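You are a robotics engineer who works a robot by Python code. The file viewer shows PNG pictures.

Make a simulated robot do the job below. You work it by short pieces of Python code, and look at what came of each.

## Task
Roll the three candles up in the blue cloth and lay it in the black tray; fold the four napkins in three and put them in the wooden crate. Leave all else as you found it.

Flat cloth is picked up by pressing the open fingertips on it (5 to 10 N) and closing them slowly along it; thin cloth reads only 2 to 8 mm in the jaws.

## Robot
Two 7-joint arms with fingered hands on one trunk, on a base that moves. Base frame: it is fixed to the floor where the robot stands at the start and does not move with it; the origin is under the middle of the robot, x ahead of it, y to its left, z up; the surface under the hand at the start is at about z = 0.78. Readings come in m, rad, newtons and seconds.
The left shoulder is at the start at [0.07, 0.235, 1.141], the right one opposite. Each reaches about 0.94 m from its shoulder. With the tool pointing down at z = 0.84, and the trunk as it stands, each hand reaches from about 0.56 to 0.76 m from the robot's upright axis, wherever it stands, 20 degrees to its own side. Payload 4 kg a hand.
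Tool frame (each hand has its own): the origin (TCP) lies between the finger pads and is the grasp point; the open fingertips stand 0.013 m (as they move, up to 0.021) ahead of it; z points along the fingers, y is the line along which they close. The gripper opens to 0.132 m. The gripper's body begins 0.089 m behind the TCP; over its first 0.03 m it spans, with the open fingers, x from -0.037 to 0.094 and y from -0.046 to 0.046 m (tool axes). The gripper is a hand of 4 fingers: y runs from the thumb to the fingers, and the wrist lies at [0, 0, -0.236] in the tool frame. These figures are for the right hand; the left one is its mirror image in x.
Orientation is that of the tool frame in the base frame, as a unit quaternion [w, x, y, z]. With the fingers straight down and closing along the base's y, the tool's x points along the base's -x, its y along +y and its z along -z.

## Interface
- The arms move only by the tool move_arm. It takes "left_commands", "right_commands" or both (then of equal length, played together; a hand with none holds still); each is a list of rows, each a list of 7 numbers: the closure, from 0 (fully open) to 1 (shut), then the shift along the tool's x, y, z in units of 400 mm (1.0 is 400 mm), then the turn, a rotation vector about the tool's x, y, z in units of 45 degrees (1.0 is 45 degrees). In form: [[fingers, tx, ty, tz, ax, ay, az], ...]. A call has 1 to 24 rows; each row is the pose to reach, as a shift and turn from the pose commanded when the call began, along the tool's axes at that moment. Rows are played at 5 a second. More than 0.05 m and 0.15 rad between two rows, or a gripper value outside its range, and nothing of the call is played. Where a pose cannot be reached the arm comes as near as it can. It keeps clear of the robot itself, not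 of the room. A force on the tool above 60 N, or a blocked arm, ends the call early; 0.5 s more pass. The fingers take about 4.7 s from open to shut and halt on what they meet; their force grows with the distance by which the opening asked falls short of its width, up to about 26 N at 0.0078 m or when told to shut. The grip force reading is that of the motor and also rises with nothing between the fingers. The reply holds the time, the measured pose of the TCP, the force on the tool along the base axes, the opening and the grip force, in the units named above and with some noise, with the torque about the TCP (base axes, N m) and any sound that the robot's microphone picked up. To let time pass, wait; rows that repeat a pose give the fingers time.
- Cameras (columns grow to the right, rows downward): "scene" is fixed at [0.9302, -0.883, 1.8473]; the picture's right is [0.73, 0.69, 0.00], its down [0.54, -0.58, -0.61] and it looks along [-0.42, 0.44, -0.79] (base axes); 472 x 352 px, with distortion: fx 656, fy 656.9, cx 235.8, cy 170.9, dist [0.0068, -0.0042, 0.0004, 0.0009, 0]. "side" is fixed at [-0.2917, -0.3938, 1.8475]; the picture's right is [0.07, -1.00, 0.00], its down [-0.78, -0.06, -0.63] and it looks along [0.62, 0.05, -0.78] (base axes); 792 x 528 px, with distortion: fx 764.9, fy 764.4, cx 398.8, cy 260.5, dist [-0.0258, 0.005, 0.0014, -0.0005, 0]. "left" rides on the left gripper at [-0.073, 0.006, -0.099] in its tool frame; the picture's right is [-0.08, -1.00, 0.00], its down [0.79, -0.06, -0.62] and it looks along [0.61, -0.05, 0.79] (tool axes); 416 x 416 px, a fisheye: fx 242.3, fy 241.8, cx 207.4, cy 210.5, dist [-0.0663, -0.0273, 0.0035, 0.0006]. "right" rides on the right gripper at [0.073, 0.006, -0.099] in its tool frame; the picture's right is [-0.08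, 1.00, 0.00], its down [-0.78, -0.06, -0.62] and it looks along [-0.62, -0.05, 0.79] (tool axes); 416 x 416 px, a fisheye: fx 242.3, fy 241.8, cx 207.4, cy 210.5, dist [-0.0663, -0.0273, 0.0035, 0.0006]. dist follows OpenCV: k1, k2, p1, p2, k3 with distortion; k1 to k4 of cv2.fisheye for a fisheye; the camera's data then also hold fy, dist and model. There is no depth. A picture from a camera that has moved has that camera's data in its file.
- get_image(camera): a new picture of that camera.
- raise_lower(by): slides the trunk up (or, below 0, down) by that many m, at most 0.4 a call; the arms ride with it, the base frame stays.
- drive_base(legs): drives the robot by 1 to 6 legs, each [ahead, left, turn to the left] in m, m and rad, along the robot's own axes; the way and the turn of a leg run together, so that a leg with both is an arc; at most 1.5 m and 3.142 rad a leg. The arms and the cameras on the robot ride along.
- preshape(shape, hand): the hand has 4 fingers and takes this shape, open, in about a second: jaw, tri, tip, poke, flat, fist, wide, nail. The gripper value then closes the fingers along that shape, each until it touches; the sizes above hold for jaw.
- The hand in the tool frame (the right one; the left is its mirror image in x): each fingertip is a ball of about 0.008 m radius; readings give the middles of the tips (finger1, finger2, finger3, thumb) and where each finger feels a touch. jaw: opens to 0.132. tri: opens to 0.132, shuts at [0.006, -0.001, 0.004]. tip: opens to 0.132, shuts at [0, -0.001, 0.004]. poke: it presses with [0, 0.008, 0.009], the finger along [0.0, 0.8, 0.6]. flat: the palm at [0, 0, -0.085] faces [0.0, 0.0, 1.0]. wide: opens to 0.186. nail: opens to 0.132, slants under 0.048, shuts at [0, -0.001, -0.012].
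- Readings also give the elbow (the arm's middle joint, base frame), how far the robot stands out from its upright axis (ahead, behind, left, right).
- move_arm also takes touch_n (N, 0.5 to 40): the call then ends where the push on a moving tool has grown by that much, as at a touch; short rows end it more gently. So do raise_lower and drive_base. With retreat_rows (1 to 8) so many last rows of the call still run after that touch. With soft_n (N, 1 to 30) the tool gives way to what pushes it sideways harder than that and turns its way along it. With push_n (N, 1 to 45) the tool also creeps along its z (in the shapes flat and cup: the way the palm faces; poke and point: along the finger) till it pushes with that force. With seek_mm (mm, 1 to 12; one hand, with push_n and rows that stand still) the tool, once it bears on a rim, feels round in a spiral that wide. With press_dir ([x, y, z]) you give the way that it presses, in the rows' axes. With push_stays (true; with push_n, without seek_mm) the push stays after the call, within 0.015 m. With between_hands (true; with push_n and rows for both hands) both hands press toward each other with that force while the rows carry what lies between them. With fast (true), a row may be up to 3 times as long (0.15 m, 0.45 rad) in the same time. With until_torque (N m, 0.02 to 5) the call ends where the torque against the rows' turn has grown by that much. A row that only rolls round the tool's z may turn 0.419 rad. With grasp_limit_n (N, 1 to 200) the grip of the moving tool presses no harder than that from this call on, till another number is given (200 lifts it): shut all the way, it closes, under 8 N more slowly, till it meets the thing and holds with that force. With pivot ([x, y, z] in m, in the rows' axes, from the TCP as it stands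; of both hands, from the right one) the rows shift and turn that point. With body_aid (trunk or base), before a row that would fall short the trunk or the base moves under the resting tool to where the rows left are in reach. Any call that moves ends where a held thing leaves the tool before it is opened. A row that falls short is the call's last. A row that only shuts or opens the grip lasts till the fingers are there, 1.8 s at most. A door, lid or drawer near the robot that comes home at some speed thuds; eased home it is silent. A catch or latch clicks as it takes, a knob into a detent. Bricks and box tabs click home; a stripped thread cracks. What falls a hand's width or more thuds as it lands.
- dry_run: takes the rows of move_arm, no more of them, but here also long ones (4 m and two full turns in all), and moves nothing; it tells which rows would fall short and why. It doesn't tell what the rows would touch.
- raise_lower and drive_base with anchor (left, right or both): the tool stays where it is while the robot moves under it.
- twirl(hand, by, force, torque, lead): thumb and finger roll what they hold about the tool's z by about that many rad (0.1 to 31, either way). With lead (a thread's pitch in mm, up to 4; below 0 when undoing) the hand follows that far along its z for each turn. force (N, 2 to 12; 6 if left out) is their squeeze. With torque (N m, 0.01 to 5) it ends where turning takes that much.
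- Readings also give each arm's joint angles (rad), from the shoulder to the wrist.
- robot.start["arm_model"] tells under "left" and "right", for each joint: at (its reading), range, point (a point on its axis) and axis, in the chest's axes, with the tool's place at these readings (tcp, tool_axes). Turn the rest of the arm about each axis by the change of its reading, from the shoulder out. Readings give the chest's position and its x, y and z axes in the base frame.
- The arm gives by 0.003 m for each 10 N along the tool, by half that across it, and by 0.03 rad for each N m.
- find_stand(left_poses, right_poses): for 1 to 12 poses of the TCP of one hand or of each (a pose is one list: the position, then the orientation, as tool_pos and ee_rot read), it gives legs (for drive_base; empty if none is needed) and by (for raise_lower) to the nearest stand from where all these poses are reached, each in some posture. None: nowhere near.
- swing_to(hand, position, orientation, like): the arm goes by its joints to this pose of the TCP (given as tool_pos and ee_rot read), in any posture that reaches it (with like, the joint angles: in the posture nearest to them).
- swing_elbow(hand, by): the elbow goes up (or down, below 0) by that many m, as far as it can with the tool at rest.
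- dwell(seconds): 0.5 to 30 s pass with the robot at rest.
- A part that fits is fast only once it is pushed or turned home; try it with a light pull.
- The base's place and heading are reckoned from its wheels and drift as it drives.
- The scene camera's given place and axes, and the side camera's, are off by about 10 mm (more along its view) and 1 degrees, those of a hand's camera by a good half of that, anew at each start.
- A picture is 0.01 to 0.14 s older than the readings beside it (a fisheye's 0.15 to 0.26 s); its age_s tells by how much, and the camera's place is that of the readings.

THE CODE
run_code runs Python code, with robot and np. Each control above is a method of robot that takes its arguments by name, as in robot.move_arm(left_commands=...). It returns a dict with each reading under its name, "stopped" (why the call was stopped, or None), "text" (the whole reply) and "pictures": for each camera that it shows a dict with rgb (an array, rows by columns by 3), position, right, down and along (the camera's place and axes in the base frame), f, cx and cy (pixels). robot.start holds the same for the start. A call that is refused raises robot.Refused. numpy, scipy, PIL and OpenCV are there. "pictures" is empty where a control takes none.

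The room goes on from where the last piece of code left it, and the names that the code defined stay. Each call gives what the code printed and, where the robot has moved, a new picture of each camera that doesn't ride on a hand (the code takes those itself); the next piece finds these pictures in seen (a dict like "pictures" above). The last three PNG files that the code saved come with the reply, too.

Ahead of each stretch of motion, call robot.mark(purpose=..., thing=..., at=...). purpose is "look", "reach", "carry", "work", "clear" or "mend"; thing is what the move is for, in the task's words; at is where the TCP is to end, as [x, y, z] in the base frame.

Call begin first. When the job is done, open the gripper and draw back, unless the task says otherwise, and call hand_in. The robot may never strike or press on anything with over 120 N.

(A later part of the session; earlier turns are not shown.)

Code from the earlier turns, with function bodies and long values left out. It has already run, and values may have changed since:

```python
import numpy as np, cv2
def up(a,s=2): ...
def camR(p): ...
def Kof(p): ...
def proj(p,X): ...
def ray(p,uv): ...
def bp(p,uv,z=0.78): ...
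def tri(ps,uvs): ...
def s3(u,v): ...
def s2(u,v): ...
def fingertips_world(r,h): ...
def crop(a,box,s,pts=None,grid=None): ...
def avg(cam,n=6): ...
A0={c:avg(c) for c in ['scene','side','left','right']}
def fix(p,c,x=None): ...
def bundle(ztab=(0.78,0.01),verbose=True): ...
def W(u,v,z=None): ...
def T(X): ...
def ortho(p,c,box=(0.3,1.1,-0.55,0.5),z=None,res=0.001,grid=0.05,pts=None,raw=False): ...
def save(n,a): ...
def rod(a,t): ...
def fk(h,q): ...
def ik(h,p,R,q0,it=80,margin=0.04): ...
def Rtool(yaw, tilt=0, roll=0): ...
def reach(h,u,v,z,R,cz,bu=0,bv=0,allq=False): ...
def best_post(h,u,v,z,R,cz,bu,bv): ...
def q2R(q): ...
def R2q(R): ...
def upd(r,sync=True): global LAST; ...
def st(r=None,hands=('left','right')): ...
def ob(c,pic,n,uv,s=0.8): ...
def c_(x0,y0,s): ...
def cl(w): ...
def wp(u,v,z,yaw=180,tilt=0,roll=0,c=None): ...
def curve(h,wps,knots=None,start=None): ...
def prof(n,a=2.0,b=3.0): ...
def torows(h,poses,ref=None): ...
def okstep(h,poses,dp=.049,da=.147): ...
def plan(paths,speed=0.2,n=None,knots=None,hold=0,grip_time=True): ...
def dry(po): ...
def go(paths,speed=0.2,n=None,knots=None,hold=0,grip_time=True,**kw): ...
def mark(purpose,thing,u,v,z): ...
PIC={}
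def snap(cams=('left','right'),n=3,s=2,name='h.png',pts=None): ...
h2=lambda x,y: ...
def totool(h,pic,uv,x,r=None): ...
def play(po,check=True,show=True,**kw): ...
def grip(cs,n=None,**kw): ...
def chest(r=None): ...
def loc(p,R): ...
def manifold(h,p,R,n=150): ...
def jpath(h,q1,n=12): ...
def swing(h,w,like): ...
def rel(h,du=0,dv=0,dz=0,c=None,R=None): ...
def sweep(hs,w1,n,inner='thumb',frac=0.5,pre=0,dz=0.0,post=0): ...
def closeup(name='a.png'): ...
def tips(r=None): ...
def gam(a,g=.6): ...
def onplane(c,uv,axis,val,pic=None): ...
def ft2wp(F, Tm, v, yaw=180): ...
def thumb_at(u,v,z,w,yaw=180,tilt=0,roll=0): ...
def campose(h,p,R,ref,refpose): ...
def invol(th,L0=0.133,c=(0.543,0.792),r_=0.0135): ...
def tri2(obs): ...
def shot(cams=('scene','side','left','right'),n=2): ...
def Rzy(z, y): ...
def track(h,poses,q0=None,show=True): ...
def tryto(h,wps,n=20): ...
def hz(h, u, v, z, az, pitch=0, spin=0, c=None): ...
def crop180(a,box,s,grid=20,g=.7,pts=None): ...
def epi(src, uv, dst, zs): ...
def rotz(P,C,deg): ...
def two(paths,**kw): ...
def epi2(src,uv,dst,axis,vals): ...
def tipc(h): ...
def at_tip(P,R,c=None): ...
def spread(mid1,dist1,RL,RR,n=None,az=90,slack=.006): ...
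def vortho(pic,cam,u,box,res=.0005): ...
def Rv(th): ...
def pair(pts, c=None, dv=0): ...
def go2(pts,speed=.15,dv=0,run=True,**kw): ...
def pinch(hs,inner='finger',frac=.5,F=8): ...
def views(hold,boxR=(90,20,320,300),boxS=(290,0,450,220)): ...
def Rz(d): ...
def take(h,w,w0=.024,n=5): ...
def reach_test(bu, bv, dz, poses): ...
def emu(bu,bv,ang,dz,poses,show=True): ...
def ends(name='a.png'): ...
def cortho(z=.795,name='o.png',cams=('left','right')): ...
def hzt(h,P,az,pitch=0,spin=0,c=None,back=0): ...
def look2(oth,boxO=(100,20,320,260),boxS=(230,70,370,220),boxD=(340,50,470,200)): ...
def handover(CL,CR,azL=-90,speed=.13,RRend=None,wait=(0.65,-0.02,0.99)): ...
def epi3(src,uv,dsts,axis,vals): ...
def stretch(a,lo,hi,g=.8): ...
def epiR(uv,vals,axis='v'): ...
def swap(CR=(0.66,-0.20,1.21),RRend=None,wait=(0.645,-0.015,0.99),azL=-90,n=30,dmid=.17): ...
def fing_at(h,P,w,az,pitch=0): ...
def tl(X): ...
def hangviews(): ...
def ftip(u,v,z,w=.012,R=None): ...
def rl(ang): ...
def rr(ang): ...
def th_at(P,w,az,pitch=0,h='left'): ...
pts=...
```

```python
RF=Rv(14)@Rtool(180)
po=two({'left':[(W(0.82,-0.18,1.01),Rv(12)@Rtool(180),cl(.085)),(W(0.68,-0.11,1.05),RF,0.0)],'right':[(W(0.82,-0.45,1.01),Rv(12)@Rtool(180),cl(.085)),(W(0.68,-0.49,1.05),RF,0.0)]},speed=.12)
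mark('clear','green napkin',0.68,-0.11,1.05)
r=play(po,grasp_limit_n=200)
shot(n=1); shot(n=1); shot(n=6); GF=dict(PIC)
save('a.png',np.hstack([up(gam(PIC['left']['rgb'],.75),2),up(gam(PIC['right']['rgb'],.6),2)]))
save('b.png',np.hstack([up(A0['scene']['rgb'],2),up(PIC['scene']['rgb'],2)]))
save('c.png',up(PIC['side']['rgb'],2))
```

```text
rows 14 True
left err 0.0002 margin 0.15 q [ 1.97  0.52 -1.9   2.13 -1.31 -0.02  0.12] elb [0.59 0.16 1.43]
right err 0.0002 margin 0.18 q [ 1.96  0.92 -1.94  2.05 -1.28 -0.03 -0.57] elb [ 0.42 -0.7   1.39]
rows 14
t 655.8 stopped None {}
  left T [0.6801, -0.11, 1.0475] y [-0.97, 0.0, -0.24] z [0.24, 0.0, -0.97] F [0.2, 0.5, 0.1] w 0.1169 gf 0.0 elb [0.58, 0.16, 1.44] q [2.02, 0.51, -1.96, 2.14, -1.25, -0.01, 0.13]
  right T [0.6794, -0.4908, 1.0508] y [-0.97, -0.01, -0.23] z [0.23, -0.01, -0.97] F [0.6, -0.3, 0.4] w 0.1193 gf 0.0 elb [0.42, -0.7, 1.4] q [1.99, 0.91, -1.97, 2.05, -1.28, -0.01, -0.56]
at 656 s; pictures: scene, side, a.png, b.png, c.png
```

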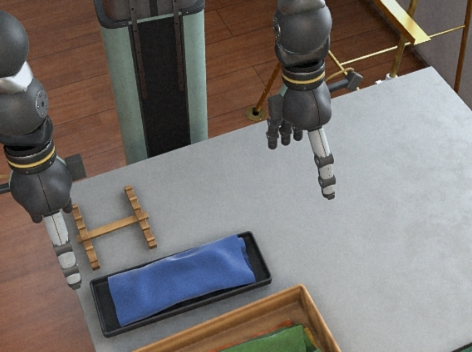

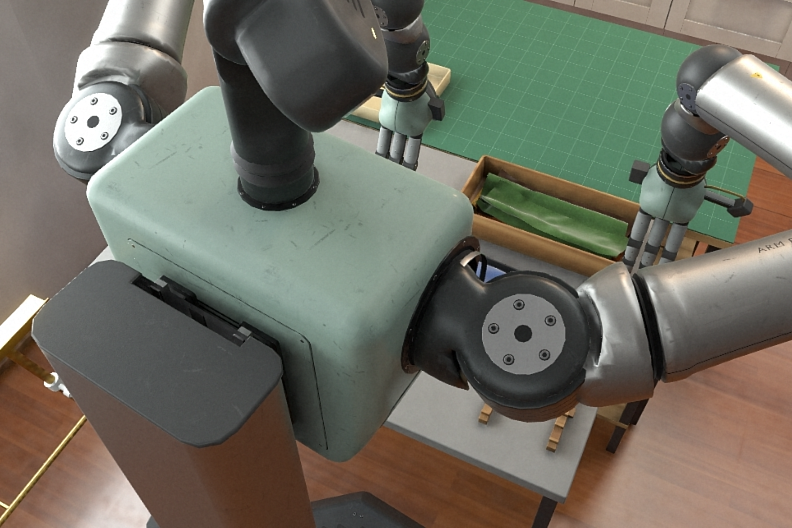

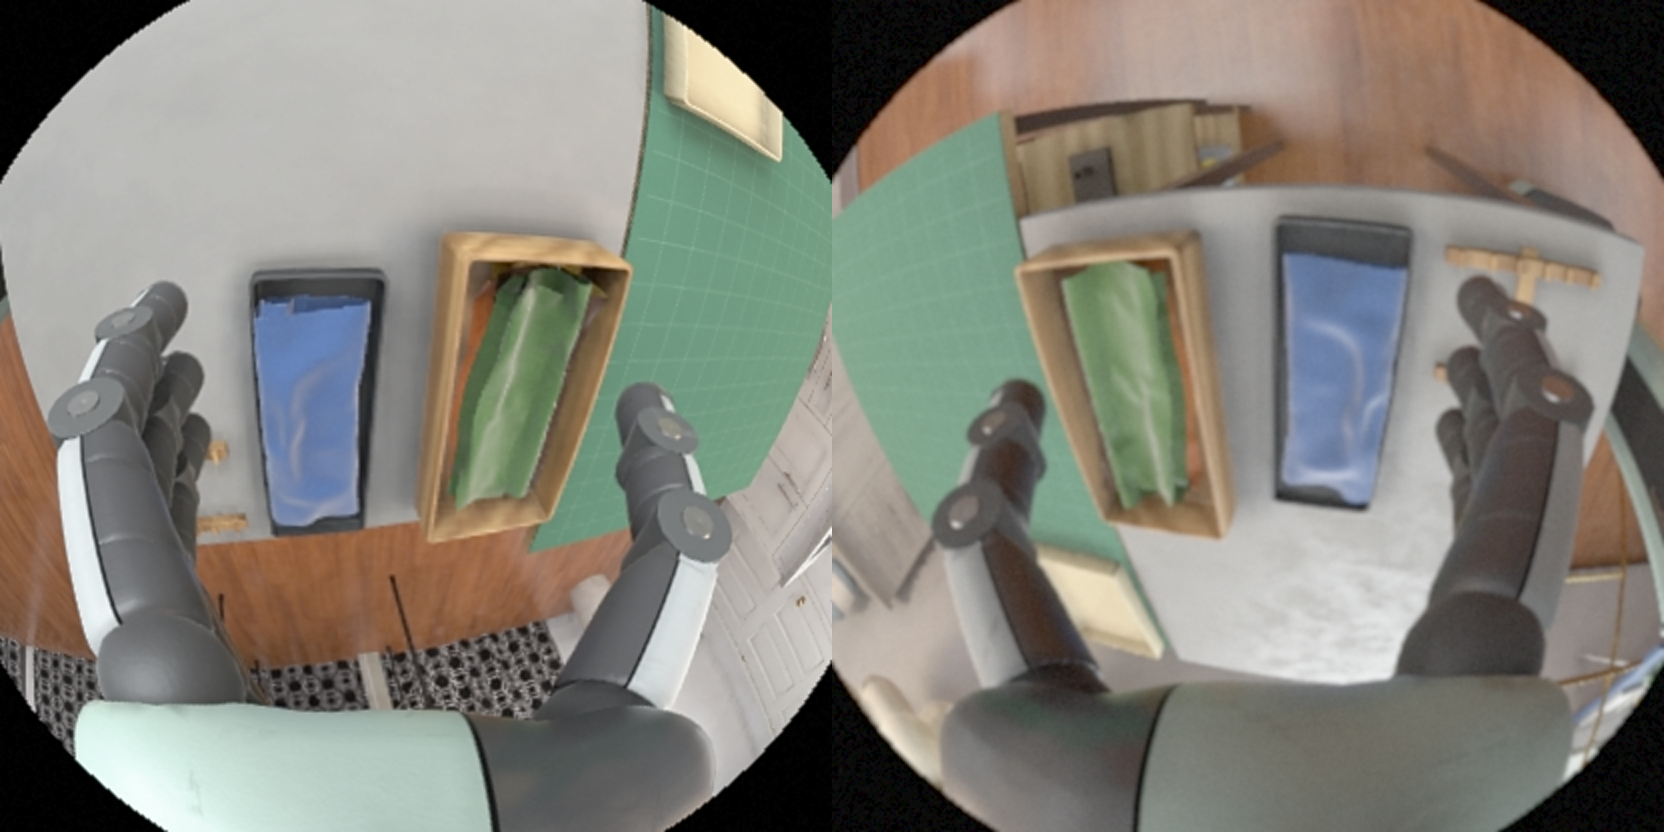

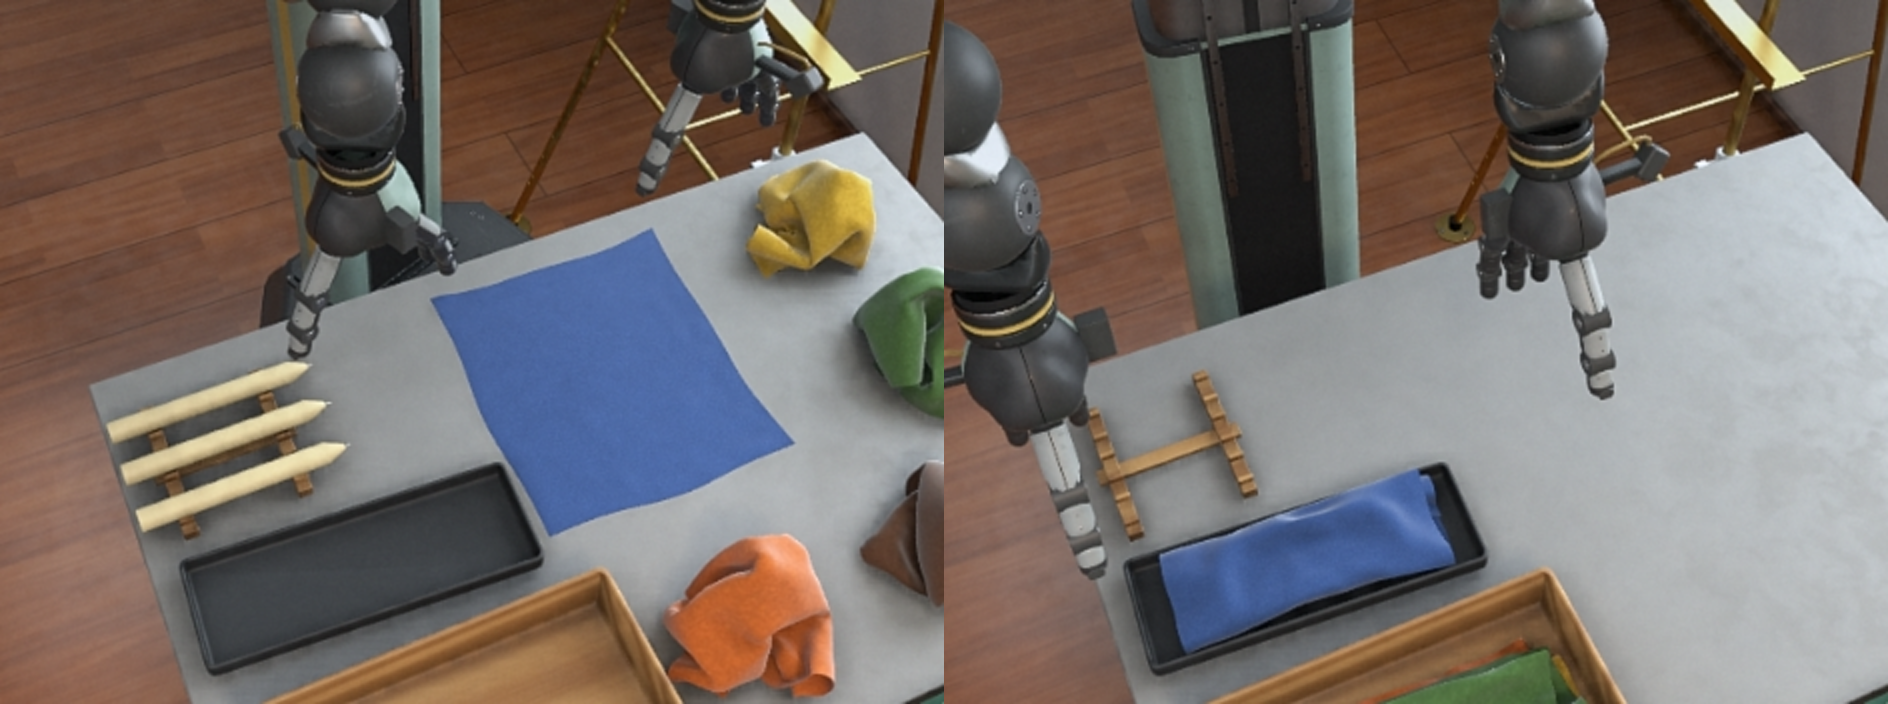

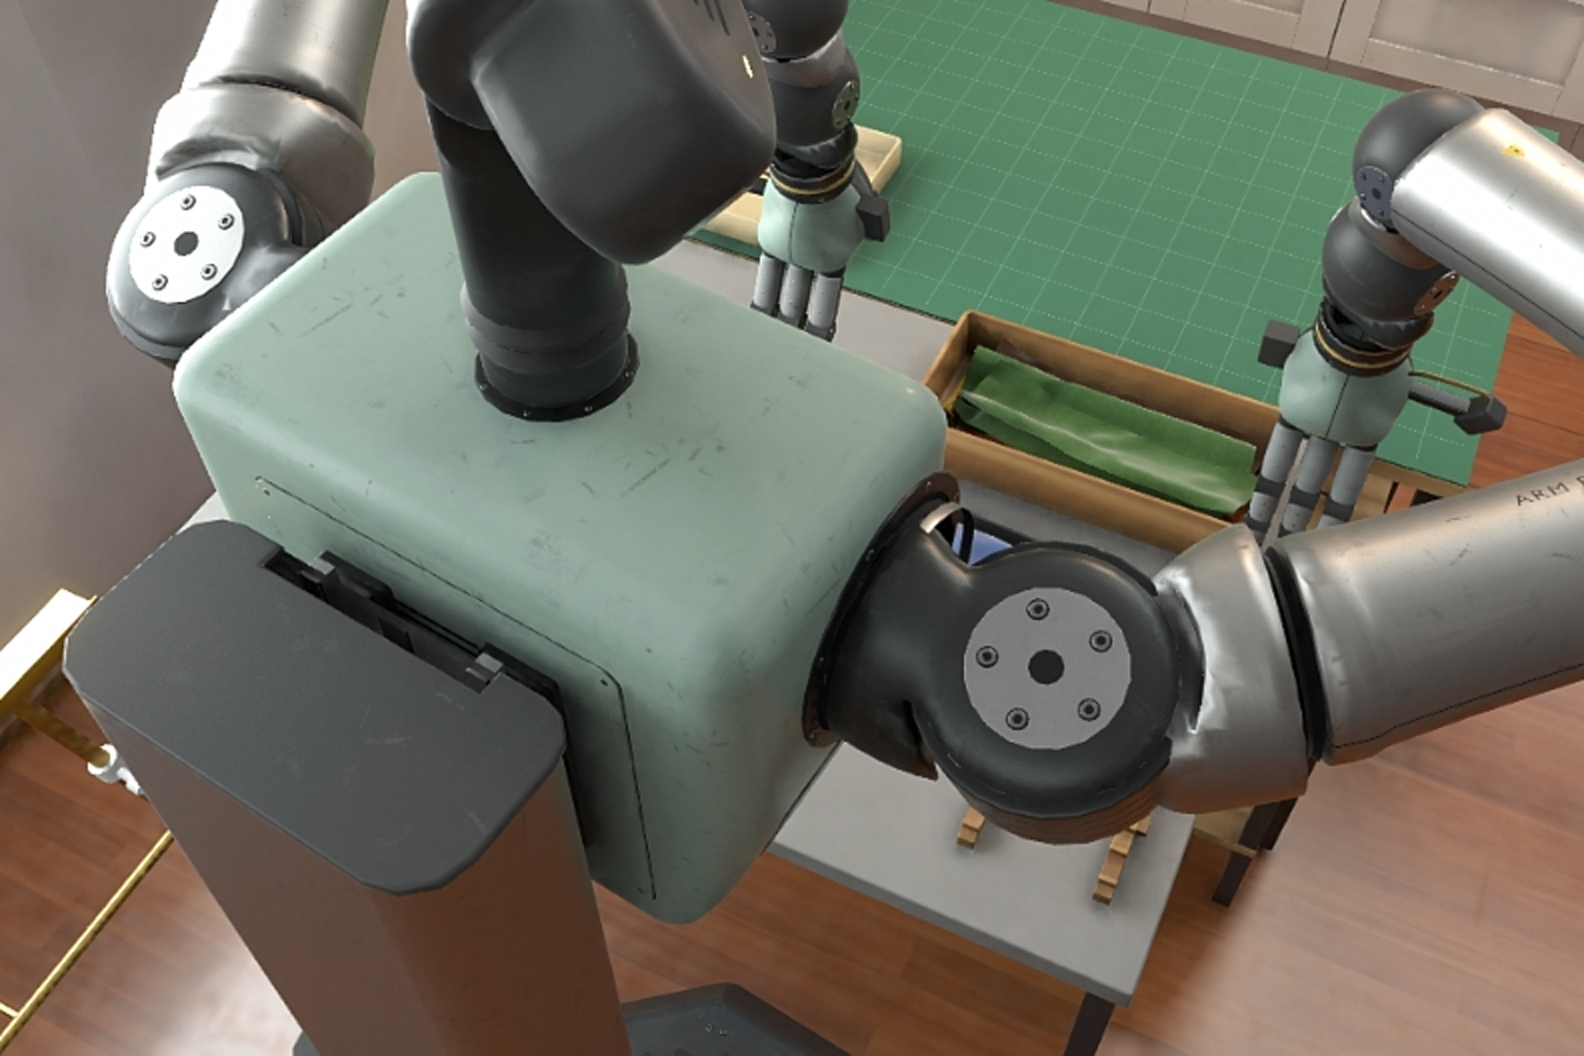

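Request:
hand_in()

```text
Handed in.
```

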